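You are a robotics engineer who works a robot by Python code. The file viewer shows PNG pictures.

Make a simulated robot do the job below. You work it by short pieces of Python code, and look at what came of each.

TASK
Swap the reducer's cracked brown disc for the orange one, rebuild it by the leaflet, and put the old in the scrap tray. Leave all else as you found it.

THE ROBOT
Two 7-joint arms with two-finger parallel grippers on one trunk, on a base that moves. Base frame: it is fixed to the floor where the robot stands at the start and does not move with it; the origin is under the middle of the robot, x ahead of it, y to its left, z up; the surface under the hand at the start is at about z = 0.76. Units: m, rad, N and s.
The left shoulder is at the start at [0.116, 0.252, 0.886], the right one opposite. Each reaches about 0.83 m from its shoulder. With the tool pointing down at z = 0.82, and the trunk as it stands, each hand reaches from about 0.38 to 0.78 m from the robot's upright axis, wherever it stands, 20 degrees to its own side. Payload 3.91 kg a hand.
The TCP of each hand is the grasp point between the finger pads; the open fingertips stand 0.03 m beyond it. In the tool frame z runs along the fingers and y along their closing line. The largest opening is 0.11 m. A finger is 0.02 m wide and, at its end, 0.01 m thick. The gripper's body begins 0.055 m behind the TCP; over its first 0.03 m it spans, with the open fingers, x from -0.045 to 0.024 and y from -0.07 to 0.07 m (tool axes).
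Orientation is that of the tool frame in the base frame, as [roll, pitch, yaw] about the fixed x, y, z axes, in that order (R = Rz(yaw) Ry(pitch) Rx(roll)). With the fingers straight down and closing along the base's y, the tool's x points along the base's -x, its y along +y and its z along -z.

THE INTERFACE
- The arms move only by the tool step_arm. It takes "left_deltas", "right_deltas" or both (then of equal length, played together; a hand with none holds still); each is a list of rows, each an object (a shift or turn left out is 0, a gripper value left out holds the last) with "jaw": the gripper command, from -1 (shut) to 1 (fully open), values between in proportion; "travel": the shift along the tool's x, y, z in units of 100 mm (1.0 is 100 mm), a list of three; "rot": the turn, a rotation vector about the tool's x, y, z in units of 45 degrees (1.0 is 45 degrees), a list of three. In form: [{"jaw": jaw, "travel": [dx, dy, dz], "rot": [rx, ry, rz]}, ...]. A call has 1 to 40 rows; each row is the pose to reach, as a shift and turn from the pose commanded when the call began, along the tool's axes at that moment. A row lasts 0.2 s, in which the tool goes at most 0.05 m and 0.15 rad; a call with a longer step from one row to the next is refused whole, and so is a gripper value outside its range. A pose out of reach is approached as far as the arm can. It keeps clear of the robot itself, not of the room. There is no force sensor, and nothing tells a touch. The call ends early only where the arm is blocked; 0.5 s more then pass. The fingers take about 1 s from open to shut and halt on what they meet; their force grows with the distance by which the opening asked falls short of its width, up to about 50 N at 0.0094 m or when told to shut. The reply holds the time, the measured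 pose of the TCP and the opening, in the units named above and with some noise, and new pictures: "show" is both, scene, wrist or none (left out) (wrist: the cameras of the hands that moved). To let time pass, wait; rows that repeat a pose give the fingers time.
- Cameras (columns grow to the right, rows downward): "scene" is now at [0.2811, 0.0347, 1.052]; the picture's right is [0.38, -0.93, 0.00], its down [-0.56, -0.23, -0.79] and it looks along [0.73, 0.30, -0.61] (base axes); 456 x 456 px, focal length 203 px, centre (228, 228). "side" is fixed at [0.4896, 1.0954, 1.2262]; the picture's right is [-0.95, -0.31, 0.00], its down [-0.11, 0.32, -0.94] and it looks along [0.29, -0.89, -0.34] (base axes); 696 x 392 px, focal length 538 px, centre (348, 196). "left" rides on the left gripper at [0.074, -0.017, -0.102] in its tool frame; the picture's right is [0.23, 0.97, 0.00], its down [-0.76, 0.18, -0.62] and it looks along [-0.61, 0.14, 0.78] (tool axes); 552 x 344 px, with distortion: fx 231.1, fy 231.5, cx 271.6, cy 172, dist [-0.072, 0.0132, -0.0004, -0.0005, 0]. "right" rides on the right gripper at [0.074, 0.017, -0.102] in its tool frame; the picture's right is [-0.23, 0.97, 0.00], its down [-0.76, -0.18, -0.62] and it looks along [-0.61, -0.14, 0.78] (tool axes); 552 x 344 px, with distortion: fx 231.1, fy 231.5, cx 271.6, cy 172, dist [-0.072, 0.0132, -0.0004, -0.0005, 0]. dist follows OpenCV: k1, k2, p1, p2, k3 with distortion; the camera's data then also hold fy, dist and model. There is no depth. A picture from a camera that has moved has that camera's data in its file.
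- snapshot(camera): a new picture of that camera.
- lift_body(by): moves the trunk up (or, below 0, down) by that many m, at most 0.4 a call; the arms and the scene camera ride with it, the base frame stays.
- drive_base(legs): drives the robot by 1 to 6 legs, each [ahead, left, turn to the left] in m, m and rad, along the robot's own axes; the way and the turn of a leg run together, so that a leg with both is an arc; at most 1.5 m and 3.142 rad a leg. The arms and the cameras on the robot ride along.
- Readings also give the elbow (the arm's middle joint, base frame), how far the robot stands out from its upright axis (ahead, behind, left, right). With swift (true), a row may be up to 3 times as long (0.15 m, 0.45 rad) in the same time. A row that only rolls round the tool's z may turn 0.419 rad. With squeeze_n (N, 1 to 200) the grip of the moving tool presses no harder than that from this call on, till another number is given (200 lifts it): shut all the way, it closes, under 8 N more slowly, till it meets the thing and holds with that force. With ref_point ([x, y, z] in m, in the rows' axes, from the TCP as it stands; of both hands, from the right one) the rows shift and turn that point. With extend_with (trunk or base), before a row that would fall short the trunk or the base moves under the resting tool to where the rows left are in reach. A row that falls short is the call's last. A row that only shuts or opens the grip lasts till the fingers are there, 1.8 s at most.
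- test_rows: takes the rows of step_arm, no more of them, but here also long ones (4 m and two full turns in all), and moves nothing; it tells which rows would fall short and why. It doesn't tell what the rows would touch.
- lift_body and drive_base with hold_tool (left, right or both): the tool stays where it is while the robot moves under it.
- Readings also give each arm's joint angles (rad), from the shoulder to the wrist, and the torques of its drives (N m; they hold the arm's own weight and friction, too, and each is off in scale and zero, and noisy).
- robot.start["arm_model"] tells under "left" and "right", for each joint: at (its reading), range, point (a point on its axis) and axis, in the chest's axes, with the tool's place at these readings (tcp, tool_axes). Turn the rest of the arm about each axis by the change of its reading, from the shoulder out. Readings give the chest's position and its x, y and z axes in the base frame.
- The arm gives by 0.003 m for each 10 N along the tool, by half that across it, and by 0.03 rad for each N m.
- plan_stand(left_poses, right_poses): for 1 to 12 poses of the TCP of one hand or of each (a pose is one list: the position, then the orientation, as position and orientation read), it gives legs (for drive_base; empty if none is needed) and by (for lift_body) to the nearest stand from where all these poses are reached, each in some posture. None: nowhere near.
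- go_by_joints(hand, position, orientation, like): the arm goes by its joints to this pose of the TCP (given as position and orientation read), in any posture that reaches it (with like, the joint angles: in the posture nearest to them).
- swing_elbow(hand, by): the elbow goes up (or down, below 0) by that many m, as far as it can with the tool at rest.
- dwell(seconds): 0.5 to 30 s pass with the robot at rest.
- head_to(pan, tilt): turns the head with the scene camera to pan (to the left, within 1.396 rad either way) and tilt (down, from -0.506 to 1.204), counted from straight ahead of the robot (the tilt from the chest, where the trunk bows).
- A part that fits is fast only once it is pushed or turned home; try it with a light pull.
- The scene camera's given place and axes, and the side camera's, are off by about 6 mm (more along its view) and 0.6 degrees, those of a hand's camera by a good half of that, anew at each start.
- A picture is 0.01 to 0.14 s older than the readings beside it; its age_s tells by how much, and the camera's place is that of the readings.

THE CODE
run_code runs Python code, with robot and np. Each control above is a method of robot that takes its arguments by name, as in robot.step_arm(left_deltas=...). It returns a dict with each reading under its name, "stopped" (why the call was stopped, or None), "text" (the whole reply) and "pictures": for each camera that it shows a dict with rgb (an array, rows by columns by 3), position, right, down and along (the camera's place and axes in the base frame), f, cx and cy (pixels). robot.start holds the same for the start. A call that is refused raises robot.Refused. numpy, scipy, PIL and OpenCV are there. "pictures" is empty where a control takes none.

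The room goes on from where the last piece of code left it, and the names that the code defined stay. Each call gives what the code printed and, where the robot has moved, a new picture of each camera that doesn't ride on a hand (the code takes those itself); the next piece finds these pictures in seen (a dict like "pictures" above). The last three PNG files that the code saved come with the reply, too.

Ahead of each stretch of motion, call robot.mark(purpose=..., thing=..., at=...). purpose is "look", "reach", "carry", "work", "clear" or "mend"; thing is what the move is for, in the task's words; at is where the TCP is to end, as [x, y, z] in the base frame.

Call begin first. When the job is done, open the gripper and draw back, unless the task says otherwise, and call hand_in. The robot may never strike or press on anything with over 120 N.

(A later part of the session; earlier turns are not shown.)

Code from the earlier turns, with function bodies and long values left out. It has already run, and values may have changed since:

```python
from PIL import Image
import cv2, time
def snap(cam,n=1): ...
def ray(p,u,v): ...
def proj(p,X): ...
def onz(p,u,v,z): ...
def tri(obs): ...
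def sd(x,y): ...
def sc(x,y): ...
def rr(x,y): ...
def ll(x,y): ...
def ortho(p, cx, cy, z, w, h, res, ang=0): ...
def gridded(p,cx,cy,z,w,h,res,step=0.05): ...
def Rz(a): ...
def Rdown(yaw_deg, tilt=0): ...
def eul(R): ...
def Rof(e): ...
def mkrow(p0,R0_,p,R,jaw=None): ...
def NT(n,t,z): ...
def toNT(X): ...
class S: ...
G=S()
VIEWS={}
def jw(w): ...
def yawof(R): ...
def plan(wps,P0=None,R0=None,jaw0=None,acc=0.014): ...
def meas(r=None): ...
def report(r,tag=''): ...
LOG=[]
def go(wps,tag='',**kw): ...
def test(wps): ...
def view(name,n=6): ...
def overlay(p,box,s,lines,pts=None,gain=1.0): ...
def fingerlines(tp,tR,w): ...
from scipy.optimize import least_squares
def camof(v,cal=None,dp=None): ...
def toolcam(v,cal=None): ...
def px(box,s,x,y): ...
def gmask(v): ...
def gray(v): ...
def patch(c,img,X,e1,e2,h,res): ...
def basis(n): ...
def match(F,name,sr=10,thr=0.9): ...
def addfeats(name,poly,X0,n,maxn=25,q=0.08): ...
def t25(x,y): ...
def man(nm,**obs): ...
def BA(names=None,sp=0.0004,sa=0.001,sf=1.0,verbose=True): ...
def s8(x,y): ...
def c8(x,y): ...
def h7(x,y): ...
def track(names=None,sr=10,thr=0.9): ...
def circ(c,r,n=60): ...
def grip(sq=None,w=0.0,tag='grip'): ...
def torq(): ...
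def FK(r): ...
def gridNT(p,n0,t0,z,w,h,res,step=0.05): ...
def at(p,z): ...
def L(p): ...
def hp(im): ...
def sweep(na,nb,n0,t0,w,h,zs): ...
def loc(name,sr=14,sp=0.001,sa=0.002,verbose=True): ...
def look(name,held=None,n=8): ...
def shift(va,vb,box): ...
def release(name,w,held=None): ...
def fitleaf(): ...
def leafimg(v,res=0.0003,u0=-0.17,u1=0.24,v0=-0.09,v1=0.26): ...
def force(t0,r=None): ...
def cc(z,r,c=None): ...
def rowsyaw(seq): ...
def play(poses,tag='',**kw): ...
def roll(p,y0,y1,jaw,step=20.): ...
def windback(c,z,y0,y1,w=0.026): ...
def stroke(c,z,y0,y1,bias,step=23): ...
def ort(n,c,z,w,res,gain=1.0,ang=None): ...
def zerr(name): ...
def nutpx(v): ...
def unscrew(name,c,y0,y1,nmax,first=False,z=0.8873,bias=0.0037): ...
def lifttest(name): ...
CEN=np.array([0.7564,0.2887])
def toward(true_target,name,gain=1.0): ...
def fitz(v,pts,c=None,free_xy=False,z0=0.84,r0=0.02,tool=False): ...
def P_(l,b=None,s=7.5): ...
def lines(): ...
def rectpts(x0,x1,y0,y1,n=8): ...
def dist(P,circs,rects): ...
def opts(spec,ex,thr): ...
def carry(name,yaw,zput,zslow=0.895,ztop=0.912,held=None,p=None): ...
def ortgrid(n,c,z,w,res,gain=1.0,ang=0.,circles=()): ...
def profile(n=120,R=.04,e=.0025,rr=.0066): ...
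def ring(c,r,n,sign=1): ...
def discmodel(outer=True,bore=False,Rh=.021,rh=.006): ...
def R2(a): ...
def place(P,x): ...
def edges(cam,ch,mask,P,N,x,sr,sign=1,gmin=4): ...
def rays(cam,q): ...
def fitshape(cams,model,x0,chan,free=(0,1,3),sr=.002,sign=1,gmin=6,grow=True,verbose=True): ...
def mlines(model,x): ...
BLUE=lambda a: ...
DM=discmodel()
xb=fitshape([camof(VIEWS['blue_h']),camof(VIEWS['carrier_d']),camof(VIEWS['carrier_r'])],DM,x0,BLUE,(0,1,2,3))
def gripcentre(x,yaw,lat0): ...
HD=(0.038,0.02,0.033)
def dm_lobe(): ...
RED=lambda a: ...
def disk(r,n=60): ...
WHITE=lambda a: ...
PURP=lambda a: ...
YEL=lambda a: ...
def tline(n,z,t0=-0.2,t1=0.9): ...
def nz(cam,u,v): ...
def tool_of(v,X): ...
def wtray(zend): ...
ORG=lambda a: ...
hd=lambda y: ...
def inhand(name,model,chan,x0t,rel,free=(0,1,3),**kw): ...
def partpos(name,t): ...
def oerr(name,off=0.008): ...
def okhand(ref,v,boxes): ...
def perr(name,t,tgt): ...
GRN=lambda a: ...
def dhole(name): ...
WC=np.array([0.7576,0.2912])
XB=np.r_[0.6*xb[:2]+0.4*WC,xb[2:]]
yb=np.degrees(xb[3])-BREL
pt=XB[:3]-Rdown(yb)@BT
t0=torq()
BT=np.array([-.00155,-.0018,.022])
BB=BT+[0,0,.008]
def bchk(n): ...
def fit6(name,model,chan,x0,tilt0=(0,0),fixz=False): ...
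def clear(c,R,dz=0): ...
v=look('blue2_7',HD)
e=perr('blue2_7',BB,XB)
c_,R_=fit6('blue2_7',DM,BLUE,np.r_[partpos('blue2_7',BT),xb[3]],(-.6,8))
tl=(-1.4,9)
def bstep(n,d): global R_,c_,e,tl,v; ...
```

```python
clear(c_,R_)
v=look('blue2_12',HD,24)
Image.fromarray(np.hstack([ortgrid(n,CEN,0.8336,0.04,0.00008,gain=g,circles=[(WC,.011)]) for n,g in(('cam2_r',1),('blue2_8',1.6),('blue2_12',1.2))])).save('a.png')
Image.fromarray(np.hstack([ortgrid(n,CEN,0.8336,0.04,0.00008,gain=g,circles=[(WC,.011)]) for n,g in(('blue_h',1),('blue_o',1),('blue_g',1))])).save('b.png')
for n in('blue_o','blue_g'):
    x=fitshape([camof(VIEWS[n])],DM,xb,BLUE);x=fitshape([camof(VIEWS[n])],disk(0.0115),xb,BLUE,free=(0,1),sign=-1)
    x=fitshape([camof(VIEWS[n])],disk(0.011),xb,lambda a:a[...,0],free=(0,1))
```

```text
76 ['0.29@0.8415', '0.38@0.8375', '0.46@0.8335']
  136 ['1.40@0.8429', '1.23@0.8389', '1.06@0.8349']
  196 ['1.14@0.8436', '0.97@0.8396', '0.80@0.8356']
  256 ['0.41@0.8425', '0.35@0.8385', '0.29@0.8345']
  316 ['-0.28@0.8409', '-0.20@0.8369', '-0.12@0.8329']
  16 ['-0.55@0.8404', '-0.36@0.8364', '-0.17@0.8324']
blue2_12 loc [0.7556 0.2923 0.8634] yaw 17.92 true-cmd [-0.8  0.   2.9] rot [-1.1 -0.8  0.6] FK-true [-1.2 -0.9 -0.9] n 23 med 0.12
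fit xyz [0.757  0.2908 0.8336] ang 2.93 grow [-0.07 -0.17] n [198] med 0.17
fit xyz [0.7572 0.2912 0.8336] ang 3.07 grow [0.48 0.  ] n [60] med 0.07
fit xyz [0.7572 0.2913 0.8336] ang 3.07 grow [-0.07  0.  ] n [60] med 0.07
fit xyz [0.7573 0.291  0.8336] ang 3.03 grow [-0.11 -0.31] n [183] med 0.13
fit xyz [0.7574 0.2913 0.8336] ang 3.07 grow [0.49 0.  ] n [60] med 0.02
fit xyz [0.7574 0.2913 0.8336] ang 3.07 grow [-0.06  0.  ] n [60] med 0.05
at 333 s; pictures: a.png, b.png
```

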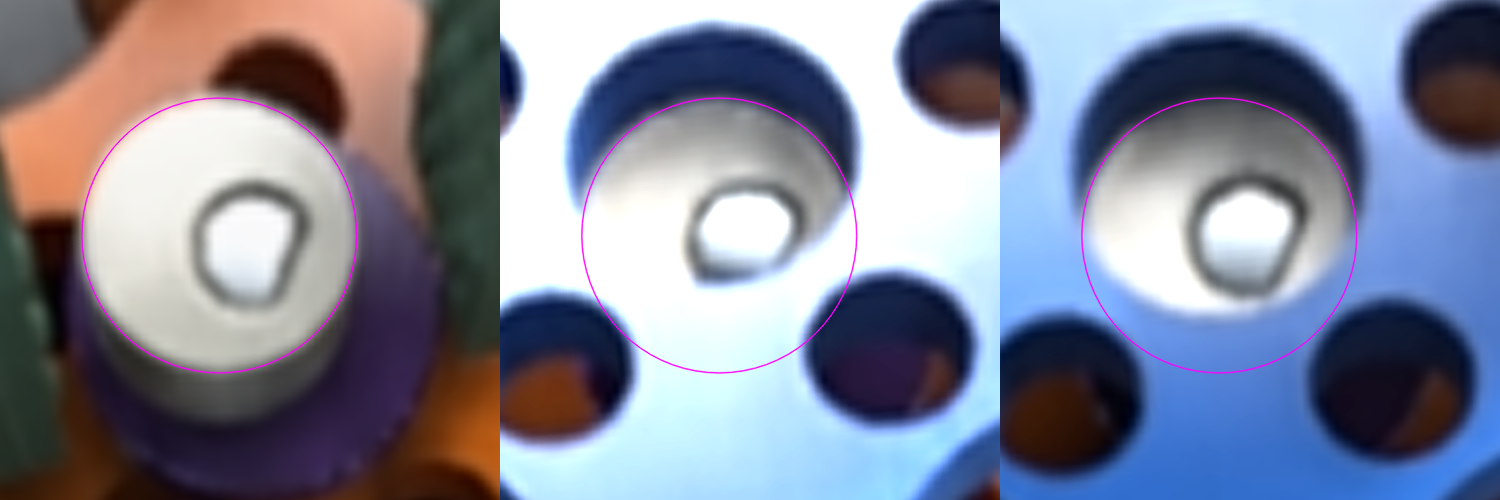

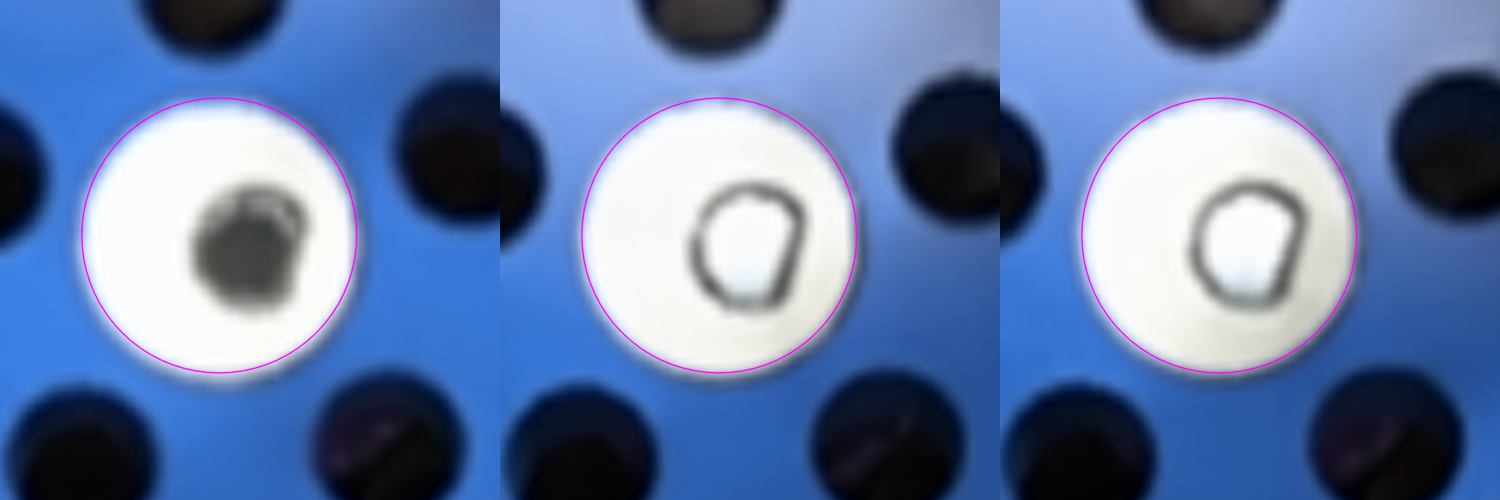

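```python
robot.mark(purpose='mend',thing='blue disc',at=L(G.P+[-0.0024,-0.0004,0.003]))
bstep('blue2_13',[-0.0024,-0.0004,0.0005])
v=look('blue2_13',HD,16)
Image.fromarray(np.hstack([ortgrid(n,CEN,0.8336,0.04,0.00008,gain=g,circles=[(WC,.011),(CEN,.005)]) for n,g in(('cam2_r',1),('blue2_12',1.2),('blue2_13',1.2))])).save('a.png')
```

```text
in t=333.7 p [0.7542 0.2916 0.8634] yaw 17.80 err mm [ 0.2 -0.2  2.4] tool [-0.1 -0.3] mrad [-1.5 -0.5 -1.6] open 67.4 
blue2_13 loc [0.7549 0.2919 0.8627] yaw 17.85 true-cmd [0.9 0.1 1.6] rot [-0.5 -1.9 -0.6] FK-true [-1.4 -0.6 -1.1] n 25 med 0.09
 err xy [-0.29 -0.28] bottom z 0.8327 F [-2.6  0.6 -3.7]
blue2_13 c [756.92 290.6  841.42] ang 2.2 tilt(x,y) 0.1 0.8 n 217 med 0.21
 bottom centre - cam [-0.8  -0.59]
blue2_13 loc [0.7549 0.2919 0.8627] yaw 17.85 true-cmd [0.9 0.1 1.7] rot [-0.6 -1.9 -0.7] FK-true [-1.4 -0.6 -1.1] n 25 med 0.09
at 334 s; pictures: scene, side, a.png
```

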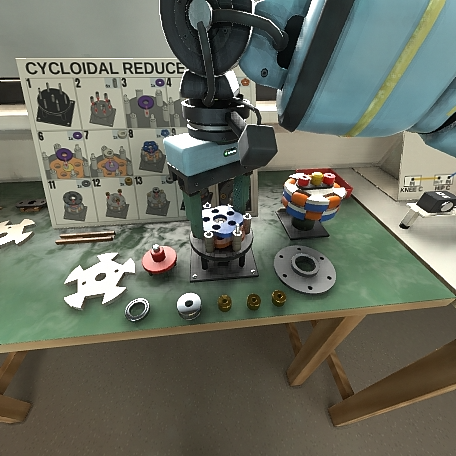

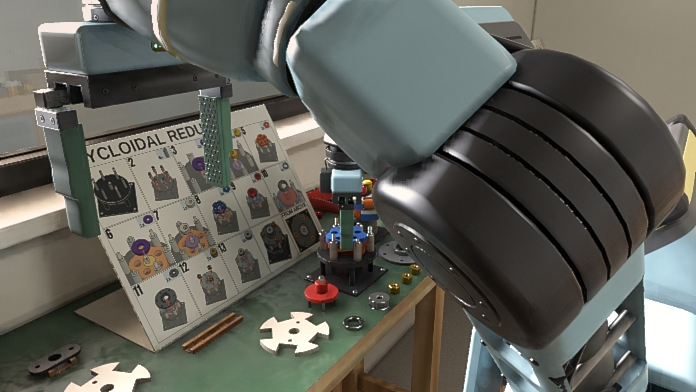

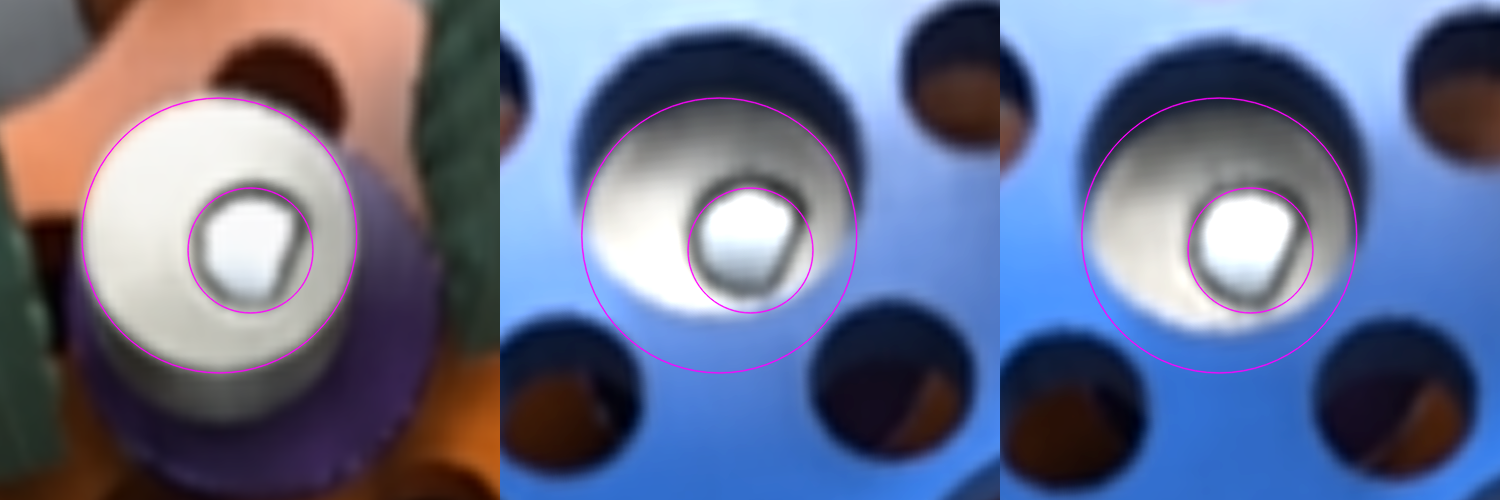

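```python
bstep('blue2_14',[-0.0012,0.0,0.0])
v=look('blue2_14',HD,16)
Image.fromarray(np.hstack([ortgrid(n,CEN,0.8336,0.04,0.00008,gain=g,circles=[(WC,.011),(CEN,.005)]) for n,g in(('cam2_r',1),('blue2_13',1.2),('blue2_14',1.2))])).save('a.png')
```

```text
in t=334.2 p [0.7539 0.2917 0.8632] yaw 17.80 err mm [ 1.1 -0.1  2.2] tool [-1.  -0.4] mrad [-2.8 -3.  -1.6] open 67.5 
blue2_14 loc [0.7545 0.2921 0.8624] yaw 17.83 true-cmd [1.7 0.3 1.3] rot [-1.4 -3.7 -1. ] FK-true [-1.4 -0.6 -0.9] n 25 med 0.11
 err xy [-0.66 -0.13] bottom z 0.8324 F [-3.5  0.2 -3.9]
blue2_14 c [756.53 290.75 841.12] ang 2.0 tilt(x,y) 0.3 -0.2 n 218 med 0.21
 bottom centre - cam [-1.04 -0.42]
blue2_14 loc [0.7545 0.2921 0.8624] yaw 17.83 true-cmd [1.7 0.3 1.4] rot [-1.5 -3.7 -1.1] FK-true [-1.4 -0.6 -0.9] n 25 med 0.12
at 334 s; pictures: scene, side, a.png
```

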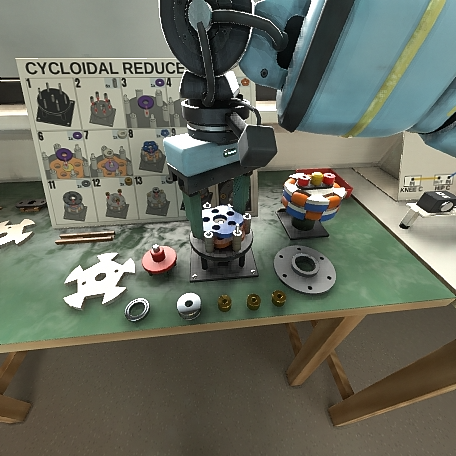

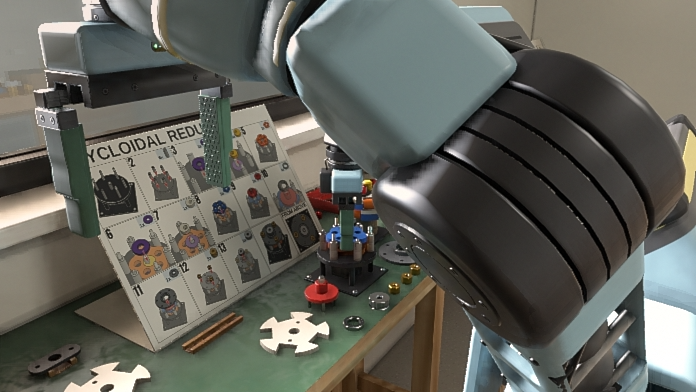

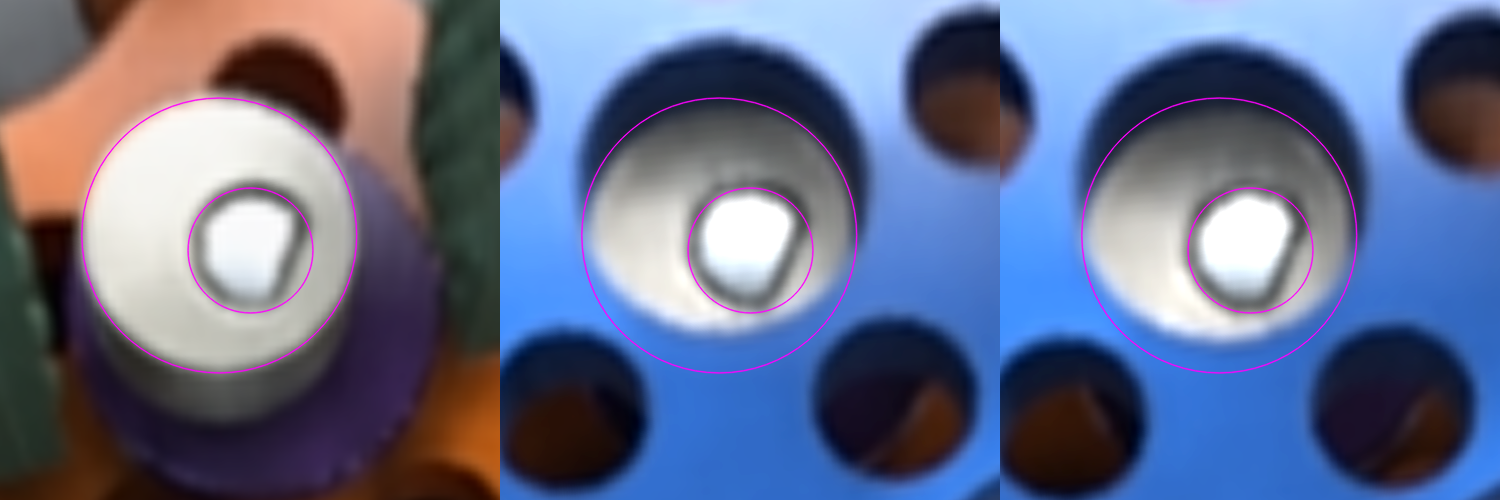

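```python
pA=G.P+[0.0008,0,0.0028];pB=np.array([0.7552,0.2919,pA[2]])
play([(G.P+[0.0004,0,0.0015],G.R,-1),(pA,G.R,-1),(pA+[0.0006,0,0],G.R,-1),(pB,G.R,-1)],'recentre')
v=look('blue2_15',HD,16);e=perr('blue2_15',BB,XB);c_,R_=fit6('blue2_15',DM,BLUE,np.r_[partpos('blue2_15',BT),xb[3]],tl)
Image.fromarray(np.hstack([ortgrid(n,CEN,0.8336,0.04,0.00008,gain=g,circles=[(WC,.011),(CEN,.005)]) for n,g in(('cam2_r',1),('blue2_14',1.2),('blue2_15',1.2))])).save('a.png')
```

```text
recentre t=335.3 p [0.7543 0.2918 0.8638] yaw 17.97 err mm [-0.9 -0.1 -0. ] tool [0.9 0.2] mrad [-0.4  3.   1.4] open 67.5 
blue2_15 loc [0.7549 0.2921 0.8628] yaw 17.91 true-cmd [-0.3  0.2 -1. ] rot [-1.   1.8  0.4] FK-true [-1.2 -0.7 -0.3] n 25 med 0.10
 err xy [-0.4  -0.13] bottom z 0.8328 F [-0.3 -0.1  1. ]
blue2_15 c [756.78 290.74 841.61] ang 2.1 tilt(x,y) 0.3 0.2 n 217 med 0.26
at 335 s; pictures: scene, side, a.png
```

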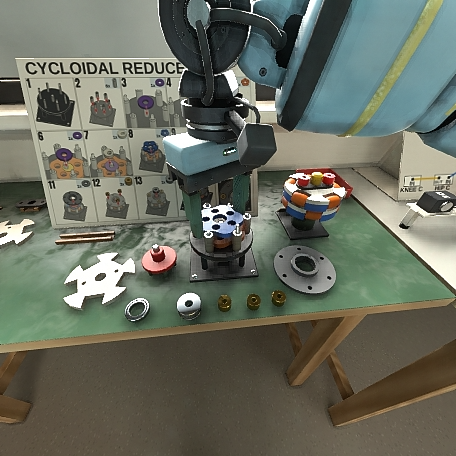

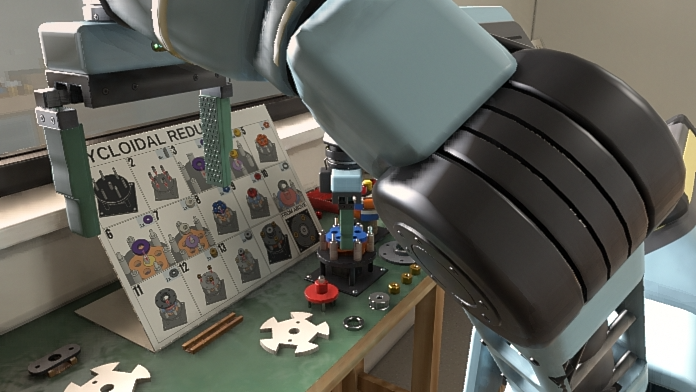

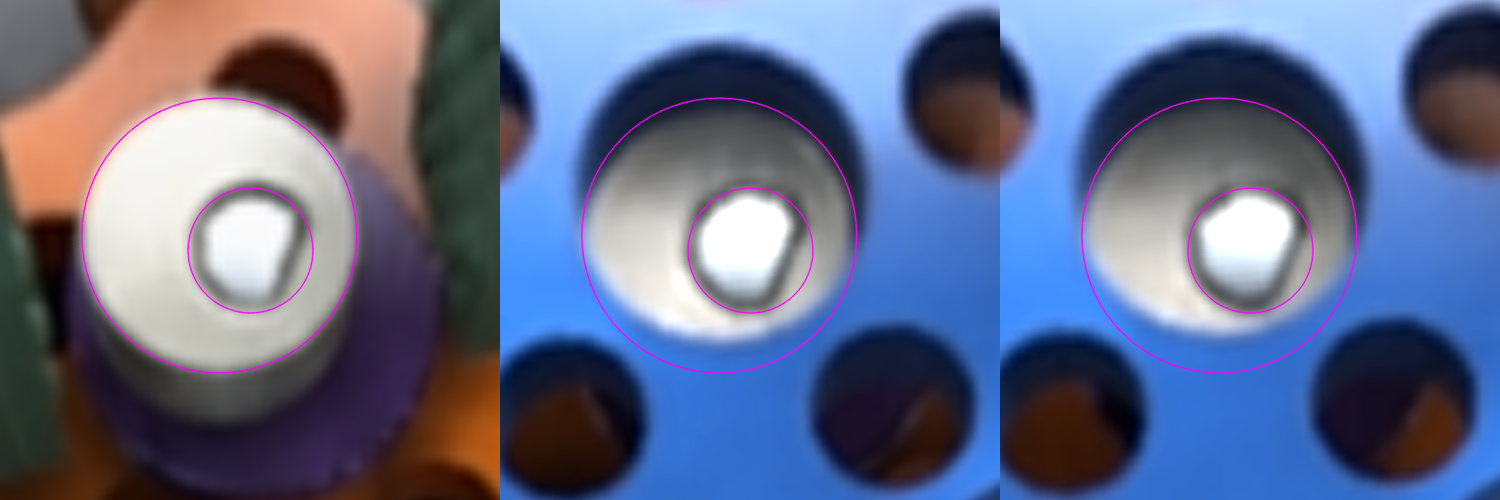

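```python
bstep('blue2_16',[0.0007,0.0002,0.0003])
d=c_[:2]-np.array([0.7576,0.2911]);print(d*1000)
if np.hypot(*d)<0.00055:
    bstep('blue2_17',[0.0001,0.0,-0.003])
v=look('tmp',HD,12)
Image.fromarray(np.hstack([ortgrid(n,CEN,0.8336,0.04,0.00008,gain=g,circles=[(WC,.011),(CEN,.005)]) for n,g in(('cam2_r',1),('blue2_16',1.2),('tmp',1.2))])).save('a.png')
```

```text
in t=335.8 p [0.7561 0.2923 0.8638] yaw 17.97 err mm [ 0.2  0.2 -0.3] tool [-0.3  0.1] mrad [-1.   4.9  1.4] open 67.5 
blue2_16 loc [0.7565 0.2928 0.8636] yaw 17.94 true-cmd [ 0.6  0.7 -0.6] rot [-0.9  3.5  1. ] FK-true [-1.8 -0.  -0.9] n 23 med 0.14
 err xy [1.18 0.59] bottom z 0.8336 F [-1.1 -0.1  2.2]
blue2_16 c [758.38 291.45 842.42] ang 2.1 tilt(x,y) 0.3 0.2 n 208 med 0.22
 bottom centre - cam [0.76 0.29]
[0.783  0.3486]
tmp loc [0.7565 0.2928 0.8636] yaw 17.94 true-cmd [ 0.6  0.7 -0.6] rot [-0.9  3.4  1. ] FK-true [-1.8 -0.  -0.9] n 23 med 0.13
at 336 s; pictures: scene, side, a.png
```

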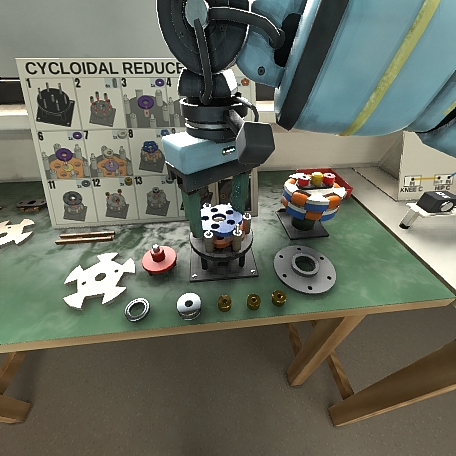

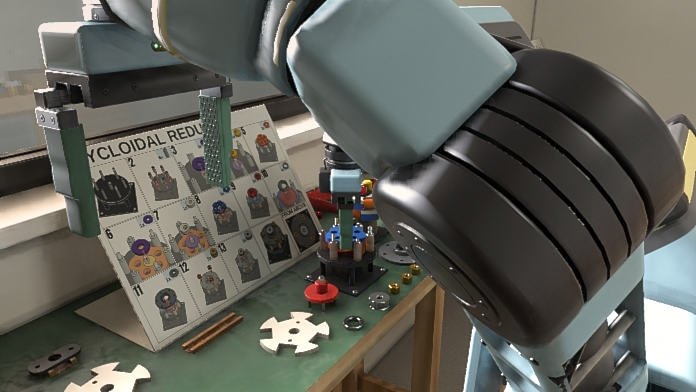

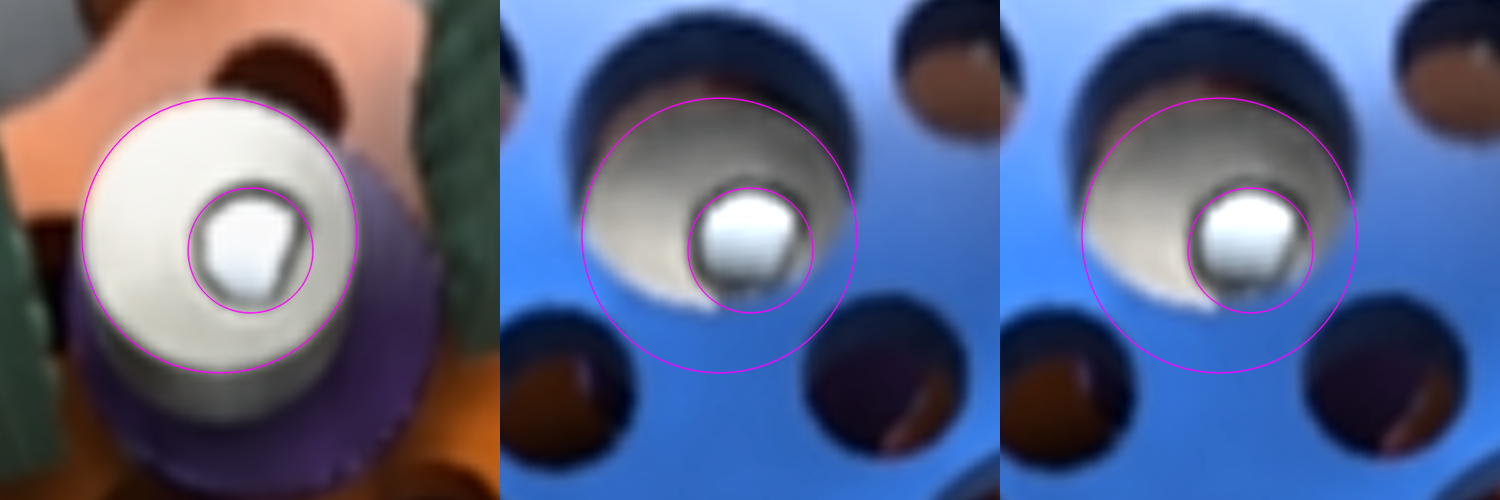

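```python
bstep('blue2_17',[-0.0005,-0.0002,-0.0012])
d=c_[:2]-np.array([0.7576,0.2911]);print(d*1000)
if np.hypot(*d)<0.00055:
    bstep('blue2_18',[0.0,0.0,-0.0025])
v=look('tmp',HD,12)
Image.fromarray(np.hstack([ortgrid(n,CEN,0.8336,0.04,0.00008,gain=g,circles=[(WC,.011),(CEN,.005)]) for n,g in(('cam2_r',1),('blue2_17',1.2),('tmp',1.2))])).save('a.png')
```

```text
in t=336.4 p [0.7558 0.2909 0.8623] yaw 17.97 err mm [ 0.4 -1.  -0.6] tool [-0.1 -1.1] mrad [-0.4  3.   1.4] open 67.5 
blue2_17 loc [0.7557 0.2925 0.8622] yaw 17.94 true-cmd [ 0.3  0.6 -0.7] rot [-0.1  1.9  0.9] FK-true [-2.1 -0.3 -0.7] n 25 med 0.09
 err xy [0.4  0.28] bottom z 0.8322 F [-1.   0.3  0.8]
blue2_17 c [757.59 291.13 841.06] ang 2.1 tilt(x,y) 0.3 0.2 n 219 med 0.23
 bottom centre - cam [-0.03 -0.03]
[-0.0111  0.0329]
in t=337.3 p [0.7566 0.2924 0.8611] yaw 17.91 err mm [1.2 0.5 0.7] tool [-1.3  0.1] mrad [ 2.1 -1.4  0.4] open 67.3 
blue2_18 loc [0.7553 0.2926 0.8614] yaw 17.93 true-cmd [-0.1  0.7  0.9] rot [ 2.6 -2.1  0.8] FK-true [-1.8 -0.3 -0.7] n 25 med 0.14
 err xy [0.12 0.49] bottom z 0.8314 F [-1.3 -1.8 -5.5]
blue2_18 c [757.16 291.29 840.36] ang 2.1 tilt(x,y) 1.0 -1.8 n 217 med 0.23
 bottom centre - cam [-0.19  0.22]
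tmp loc [0.7553 0.2926 0.8614] yaw 17.93 true-cmd [-0.1  0.7  0.9] rot [ 2.7 -2.1  0.8] FK-true [-1.8 -0.3 -0.7] n 25 med 0.13
at 337 s; pictures: scene, side, a.png
```

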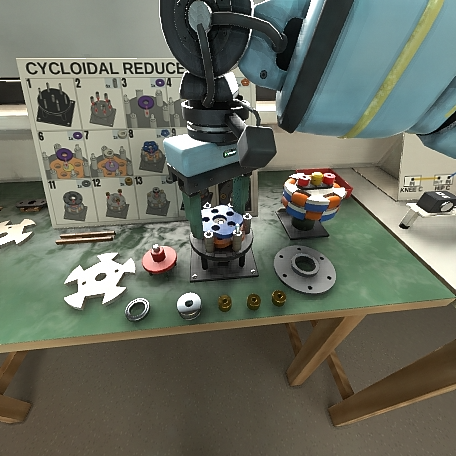

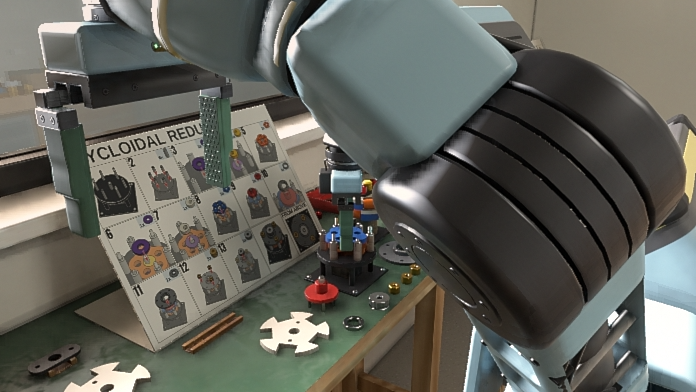

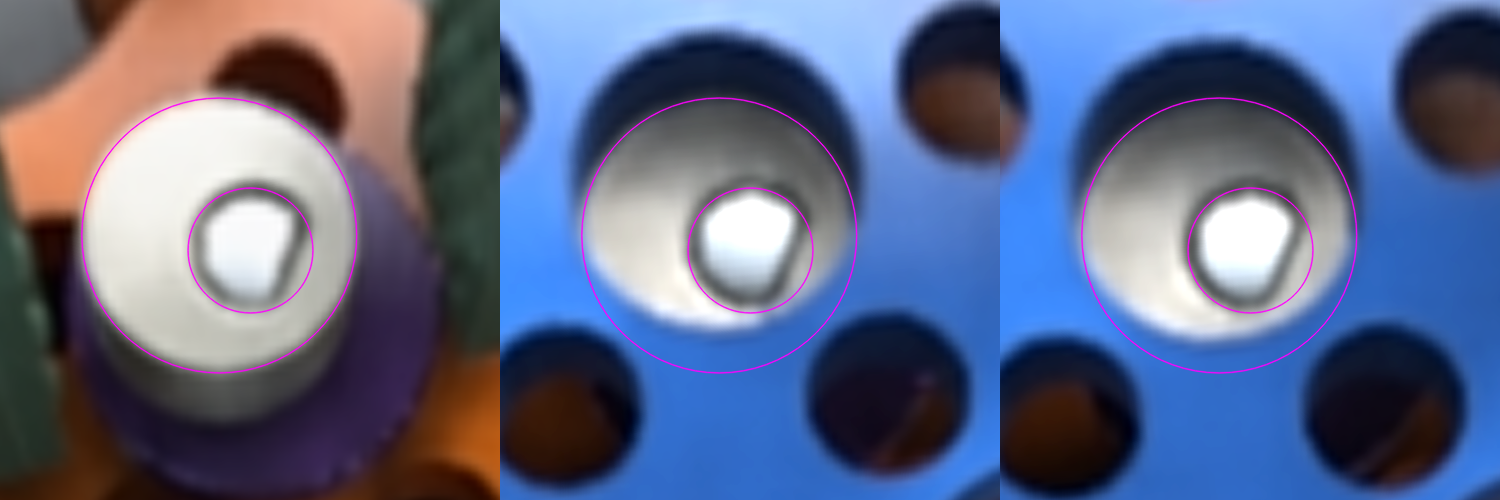

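```python
robot.mark(purpose='work',thing='blue disc',at=L(pt))
bstep('blue2_19',[0.0005,0.0,-0.0012])
v=look('tmp',HD,12)
Image.fromarray(np.hstack([ortgrid(n,CEN,0.8336,0.04,0.00008,gain=g,circles=[(WC,.011),(CEN,.005)]) for n,g in(('cam2_r',1),('blue2_18',1.2),('tmp',1.2))])).save('a.png')
```

```text
in t=338.0 p [0.7568 0.2924 0.8608] yaw 17.91 err mm [0.9 0.5 1.6] tool [-1.   0.2] mrad [ 2.1 -1.4  0.4] open 67.3 
blue2_19 loc [0.7555 0.2926 0.861 ] yaw 17.95 true-cmd [-0.4  0.7  1.8] rot [ 2.5 -1.6  1.1] FK-true [-1.4 -0.5 -0.9] n 25 med 0.12
 err xy [0.25 0.54] bottom z 0.8310 F [-0.1 -0.8 -5.5]
blue2_19 c [757.27 291.33 840.15] ang 2.0 tilt(x,y) 0.8 -2.3 n 216 med 0.22
 bottom centre - cam [-0.    0.25]
tmp loc [0.7555 0.2926 0.861 ] yaw 17.95 true-cmd [-0.4  0.7  1.8] rot [ 2.6 -1.5  1. ] FK-true [-1.4 -0.5 -0.9] n 25 med 0.10
at 338 s; pictures: scene, side, a.png
```

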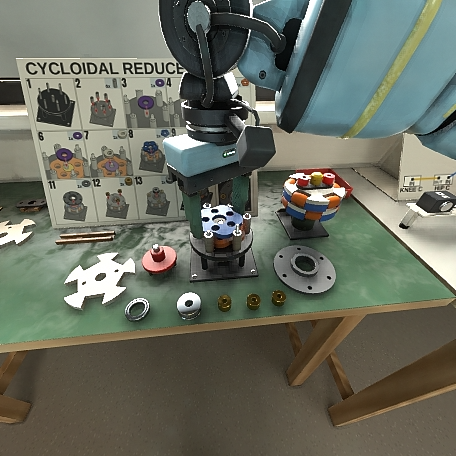

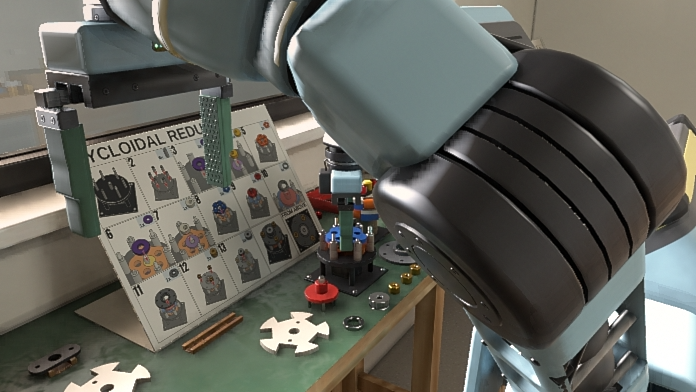

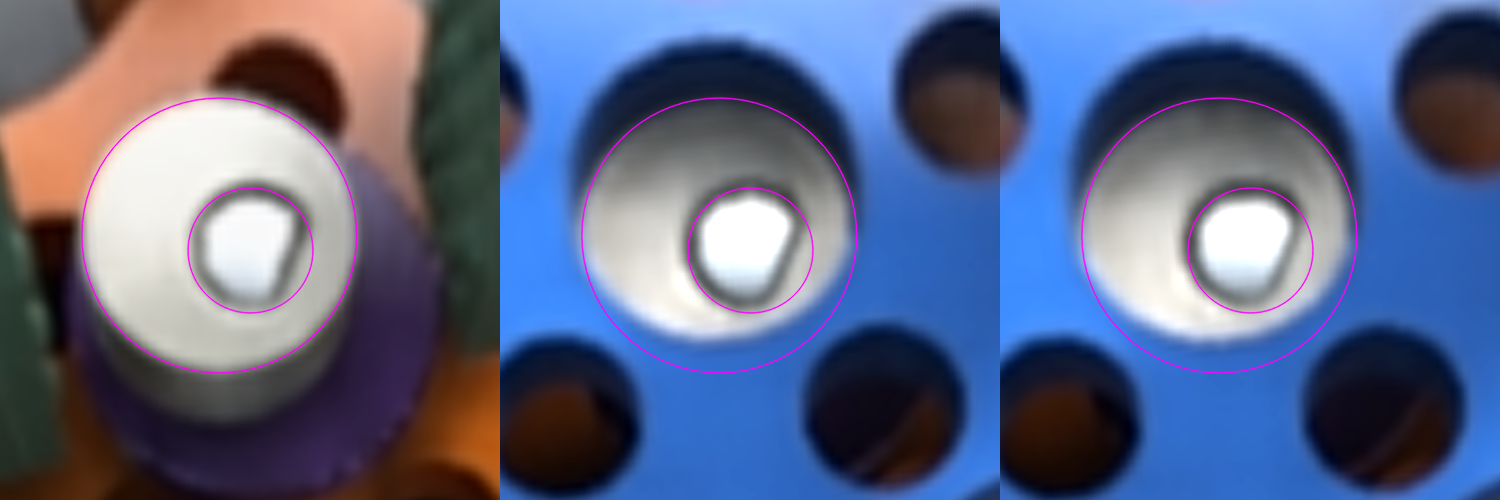

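```python
v=look('blue2_19',HD,32)
def gam(im,g=.5):return (255*(im/255.)**g).astype(np.uint8)
Image.fromarray(np.hstack([gam(overlay(camof(VIEWS[n]),(243,120,293,168),10,[])) for n in('blue2_16','blue2_17','blue2_19')])).save('a.png')
S2=snap('side',16);C2=snap('scene',16)
a=gam(overlay(S2,(312,215,384,275),10,[]),.7);b=gam(overlay(C2,(186,205,258,265),10,[]),.8)
Image.fromarray(np.hstack([a,b])).save('b.png')
Image.fromarray(gam(overlay(camof(v),(180,50,360,210),6,[]),.6)).save('c.png')
clear(c_,R_)
```

```text
blue2_19 loc [0.7555 0.2926 0.861 ] yaw 17.95 true-cmd [-0.4  0.7  1.8] rot [ 2.5 -1.6  1.1] FK-true [-1.4 -0.5 -0.9] n 25 med 0.12
  76 ['0.07@0.8408', '-0.05@0.8368', '-0.16@0.8328']
  136 ['0.90@0.8395', '1.02@0.8355', '1.15@0.8315']
  196 ['1.01@0.8387', '1.18@0.8347', '1.35@0.8307']
  256 ['0.69@0.8393', '0.78@0.8353', '0.88@0.8313']
  316 ['0.22@0.8408', '0.19@0.8368', '0.16@0.8328']
  16 ['-0.14@0.8416', '-0.30@0.8376', '-0.45@0.8336']
at 338 s; pictures: a.png, b.png, c.png
```

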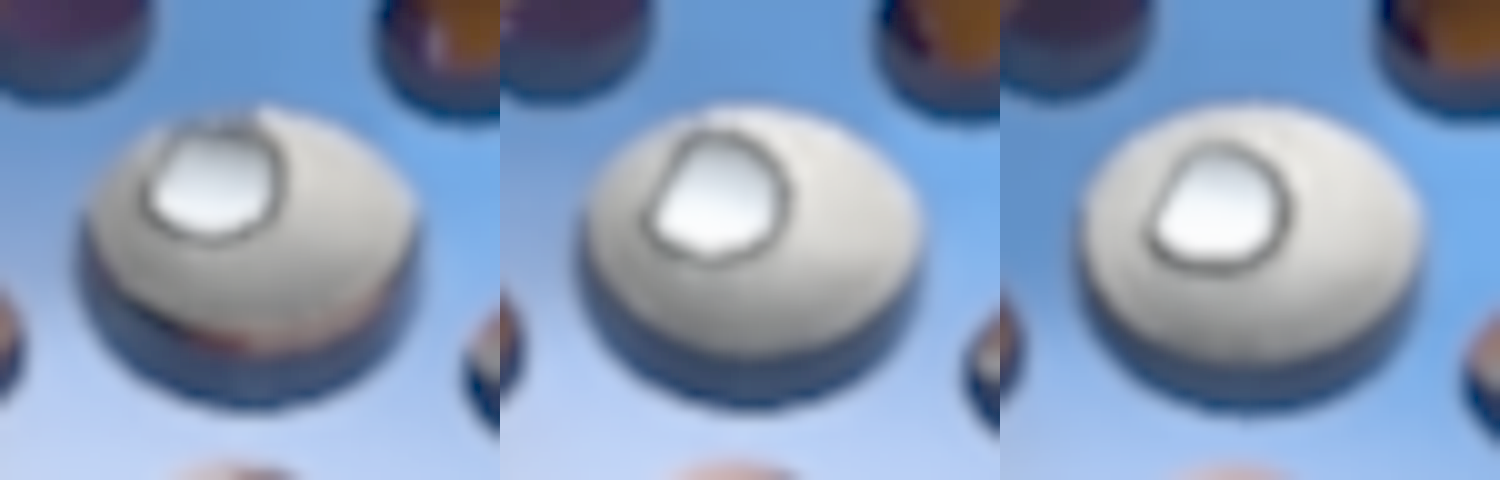

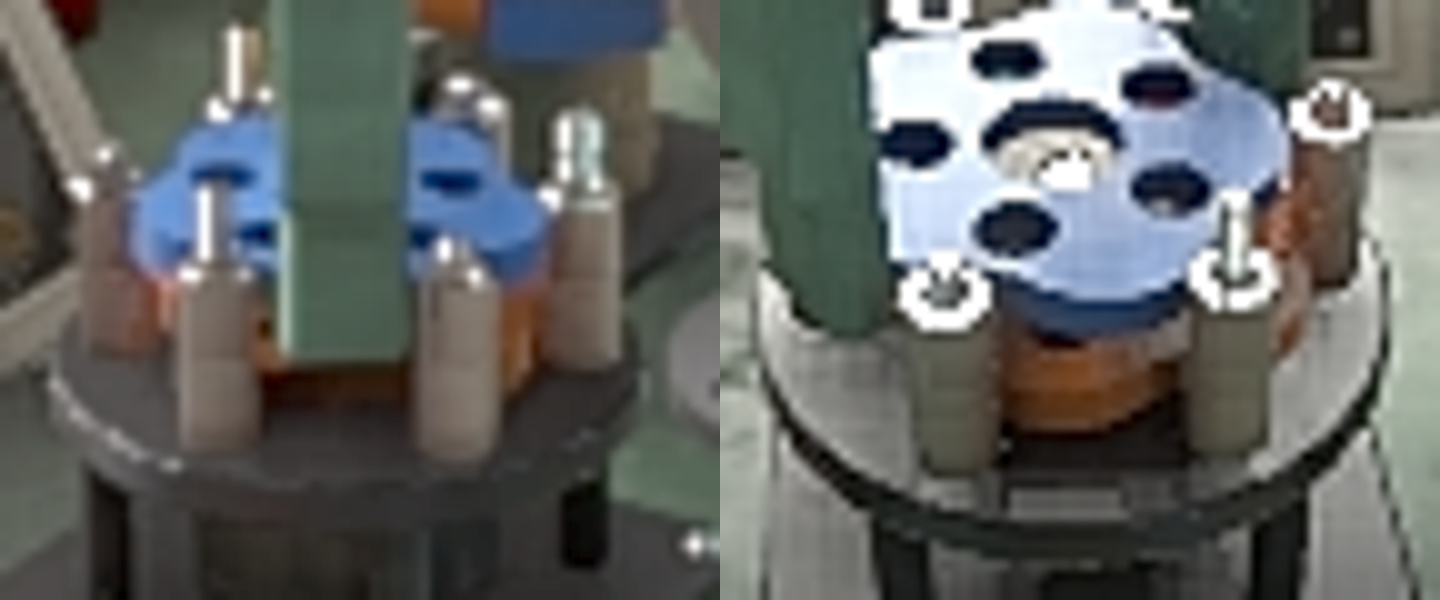

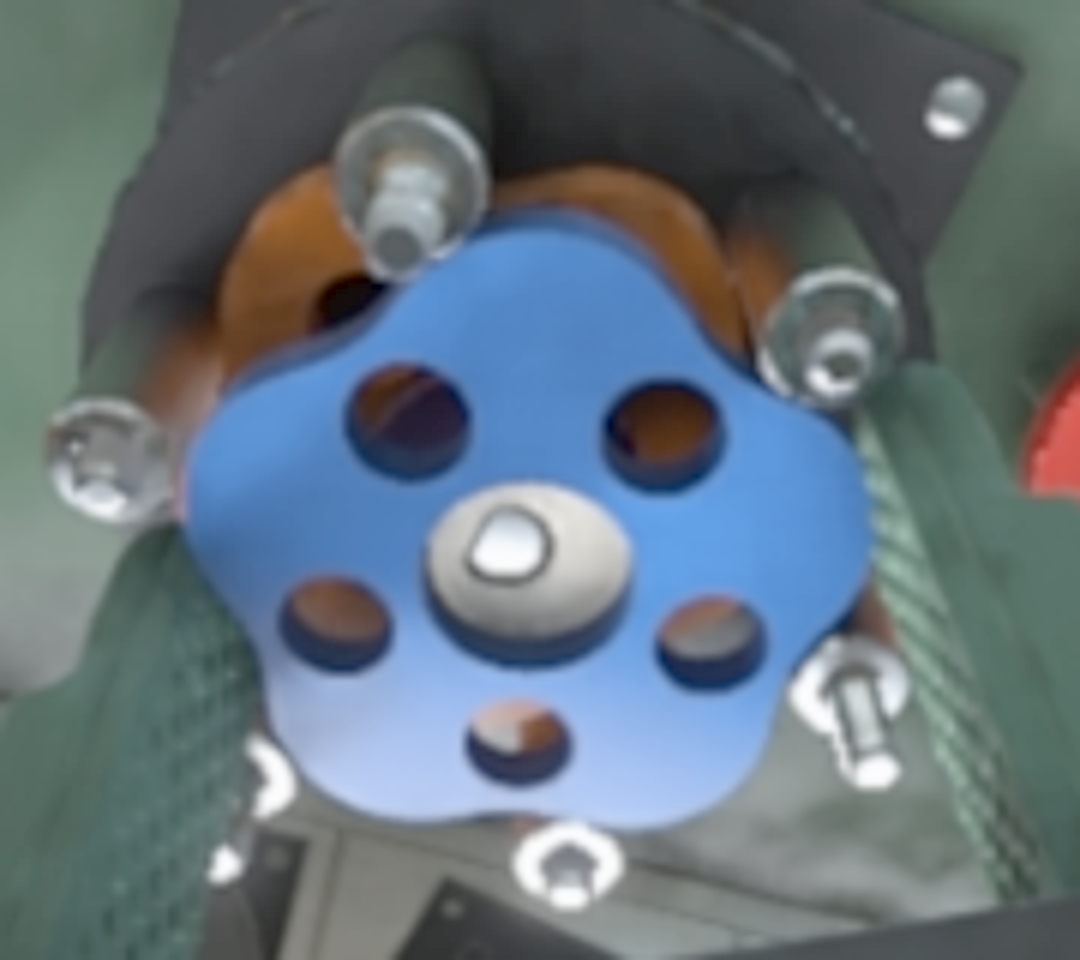

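```python
def patch(n,z=0.8336):
    im=ort(n,CEN,z,0.016,0.00005).astype(np.float32).mean(-1);return im
ref=patch('cam2_r');N_=ref.shape[0];yy,xx_=np.mgrid[:N_,:N_];M=(np.hypot(xx_-N_/2,yy-N_/2+5)<125)
def hp(a):return cv2.GaussianBlur(a,(0,0),4)-cv2.GaussianBlur(a,(0,0),25)
for n in ['cam_o','blue_o','blue2_9','blue2_12','blue2_13','blue2_14','blue2_15','blue2_17','blue2_18','blue2_19']:
    b=hp(patch(n));a=hp(ref)
    def f(q):
        T=cv2.getRotationMatrix2D((N_/2,N_/2),q[2],1);T[:,2]+=[-q[1]*20,-q[0]*20]
        from scipy.ndimage import map_coordinates as mc
        X=T@np.array([xx_[M],yy[M],np.ones(M.sum())]);w=mc(b,[X[1],X[0]],order=1);w=(w-w.mean())/w.std();aa=(a[M]-a[M].mean())/a[M].std();return w-aa
    s=least_squares(f,[0,0,0.],diff_step=None,x_scale=[.1,.1,2]);q=s.x
    cen=CEN[:2]*1000+q[:2]+R2(np.radians(q[2]))@((WC-CEN[:2])*1000)
    print(n,np.round(q,2),'cam centre',np.round(cen,2),'rms %.2f'%np.sqrt(np.mean(s.fun**2)))
# cam far edge in blue2_16 and 17, 19
for n in('blue2_16','blue2_17','blue2_19'):
    im=ort(n,WC,0.8338,0.032,0.00005).astype(float);c0=im.shape[0]/2;out=[]
    for ang in(-90,-60,-30,0,30,60,90):
        r=np.arange(9,13.5,.05);a=np.radians(ang);pr=im[(c0-r*20*np.cos(a)).astype(int),(c0-r*20*np.sin(a)).astype(int),1]
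        g=-np.gradient(cv2.GaussianBlur(pr[:,None],(0,0),3)[:,0]);out.append(round(r[g.argmax()],2))
    print(n,out)
```

```text
cam_o [-0.1   0.06  1.51] cam centre [757.43 291.29] rms 0.27
blue_o [-0.1   0.05  3.44] cam centre [757.35 291.32] rms 0.38
blue2_9 [ 0.6   0.28 -3.54] cam centre [758.35 291.41] rms 0.39
blue2_12 [ 0.74  0.46 -5.65] cam centre [758.58 291.53] rms 0.43
blue2_13 [ 0.32  0.33 -5.05] cam centre [758.14 291.42] rms 0.42
blue2_14 [ 0.07  0.38 -1.99] cam centre [757.76 291.53] rms 0.47
blue2_15 [ 0.16  0.26 -2.85] cam centre [757.88 291.39] rms 0.50
blue2_17 [ 0.39  0.24 -3.38] cam centre [758.13 291.37] rms 0.46
blue2_18 [ 0.11  0.48 -3.48] cam centre [757.86 291.6 ] rms 0.41
blue2_19 [ 0.09  0.53 -3.26] cam centre [757.83 291.66] rms 0.41
blue2_16 [np.float64(9.2), np.float64(10.4), np.float64(11.05), np.float64(10.9), np.float64(12.2), np.float64(11.45), np.float64(10.9)]
blue2_17 [np.float64(9.9), np.float64(10.6), np.float64(10.7), np.float64(10.85), np.float64(10.55), np.float64(11.2), np.float64(10.85)]
blue2_19 [np.float64(10.15), np.float64(10.3), np.float64(10.7), np.float64(10.75), np.float64(10.35), np.float64(10.95), np.float64(11.0)]
at 338 s; pictures: none, as the robot has not moved
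```

```python
go([dict(p=G.P+[-0.0012,-0.0004,0.0004],yaw=yb+0.7,v=0.001)],'ease')
n='blue2_20';v=look(n,HD,12);e=perr(n,BB,XB);c_,R_=fit6(n,DM,BLUE,np.r_[partpos(n,BT),xb[3]],tl);nz=R_[:,2];tl=(-np.degrees(nz[1]),np.degrees(nz[0]));clear(c_,R_)
Image.fromarray(np.hstack([gam(overlay(camof(VIEWS[n]),(243,120,293,168),10,[])) for n in('blue2_19','blue2_20')])).save('a.png')
```

```text
ease t=338.7 p [0.7565 0.2919 0.8608] yaw 18.25 err mm [1.8 0.4 1.2] tool [-1.8 -0.2] mrad [ 5.  -3.6 -5.8] open 67.3 
Traceback (most recent call last):
  File "code126", line 2, in <module>
    n='blue2_20';v=look(n,HD,12);e=perr(n,BB,XB);c_,R_=fit6(n,DM,BLUE,np.r_[partpos(n,BT),xb[3]],tl);nz=R_[:,2];tl=(-np.degrees(nz[1]),np.degrees(nz[0]));clear(c_,R_)
                   ~~~~^^^^^^^^^
  File "code20", line 26, in look
    loc(name); return v
    ~~~^^^^^^
  File "code20", line 11, in loc
    o=match(F,name,sr if it==0 else 5)
  File "code10", line 45, in match
    if patch(c,v['m'],X,e1,e2,h+2,res).min()==0: return None
       ~~~~~^^^^^^^^^^^^^^^^^^^^^^^^^^
TypeError: patch() takes from 1 to 2 positional arguments but 7 were given
at 339 s; pictures: scene, side
```

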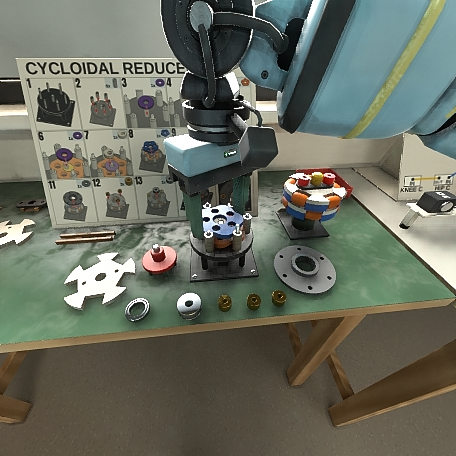

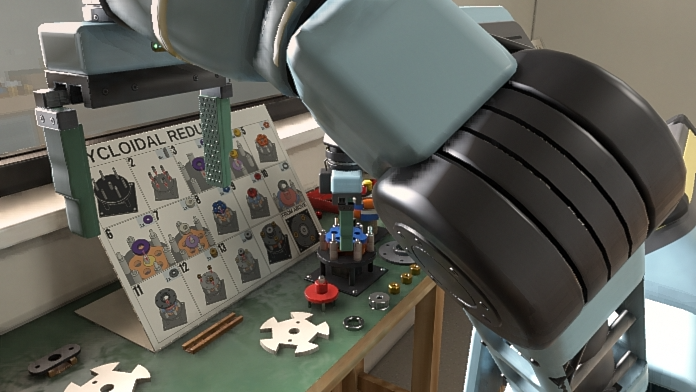

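```python
import linecache
src=''.join(linecache.getlines('code10'))
cpatch=patch
exec(src[src.index('def patch('):src.index('def basis(')])
def bmeas(n,k=12):
    global v,e,c_,R_,tl
    v=look(n,HD,k);e=perr(n,BB,XB);c_,R_=fit6(n,DM,BLUE,np.r_[partpos(n,BT),xb[3]],tl);nz=R_[:,2];tl=(-np.degrees(nz[1]),np.degrees(nz[0]))
bmeas('blue2_20');clear(c_,R_)
Image.fromarray(np.hstack([gam(overlay(camof(VIEWS[n]),(243,120,293,168),10,[])) for n in('blue2_19','blue2_20')])).save('a.png')
for e_ in LOG[-12:]:print(e_[0],np.round(e_[1]*1000,1),np.round(e_[3]['right_joint torques'],2))
```

```text
blue2_20 loc [0.7552 0.2922 0.8611] yaw 18.30 true-cmd [0.5 0.7 1.4] rot [ 5.3 -3.9 -5. ] FK-true [-1.5 -0.7 -0.8] n 25 med 0.13
 err xy [0.11 0.17] bottom z 0.8311 F [-1.3 -1.7 -3.3]
blue2_20 c [757.06 290.95 840.32] ang 2.2 tilt(x,y) 1.1 -3.1 n 217 med 0.21
  76 ['0.52@0.8413', '0.37@0.8373', '0.22@0.8333']
  136 ['0.82@0.8395', '0.99@0.8355', '1.15@0.8315']
  196 ['0.62@0.8383', '0.85@0.8343', '1.07@0.8304']
  256 ['0.27@0.8392', '0.40@0.8352', '0.52@0.8312']
  316 ['0.04@0.8412', '-0.01@0.8372', '-0.06@0.8332']
  16 ['0.09@0.8422', '-0.12@0.8382', '-0.32@0.8342']
in [755.4 291.8 865.4] [20.26  0.65  7.84  0.51  0.06  0.5   0.05]
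in [755.2 291.7 861.4] [18.55 -0.51  6.88  0.49  0.2   0.5   0.14]
in [755.9 292.  862. ] [18.91 -0.99  6.23  0.27  0.2   0.57  0.07]
in [756.4 292.2 860.5] [18.11 -0.19  5.88  0.02 -0.17  0.4   0.08]
in [754.  291.8 861. ] [18.47 -1.55  6.75  0.77  0.33  0.51  0.13]
in [752.8 291.8 861. ] [18.44 -0.31  6.44  1.26  0.56  0.61  0.04]
recentre [755.2 291.9 863.8] [20.36 -0.28  8.17 -0.37 -0.04  0.39  0.07]
in [755.9 292.1 864.1] [21.09 -0.5   8.29 -0.2   0.06  0.48  0.11]
in [755.4 291.9 862.9] [20.14 -0.81  8.37 -0.13  0.06  0.41 -0.01]
in [755.4 291.9 860.4] [17.39  0.61  6.13  0.56 -0.01  0.74  0.09]
in [755.9 291.9 859.2] [18.04 -0.62  5.66  0.42 -0.21  0.5   0.04]
ease [754.7 291.5 859.6] [18.48  0.56  6.76  0.83 -0.06  0.74 -0.05]
at 339 s; pictures: a.png
```

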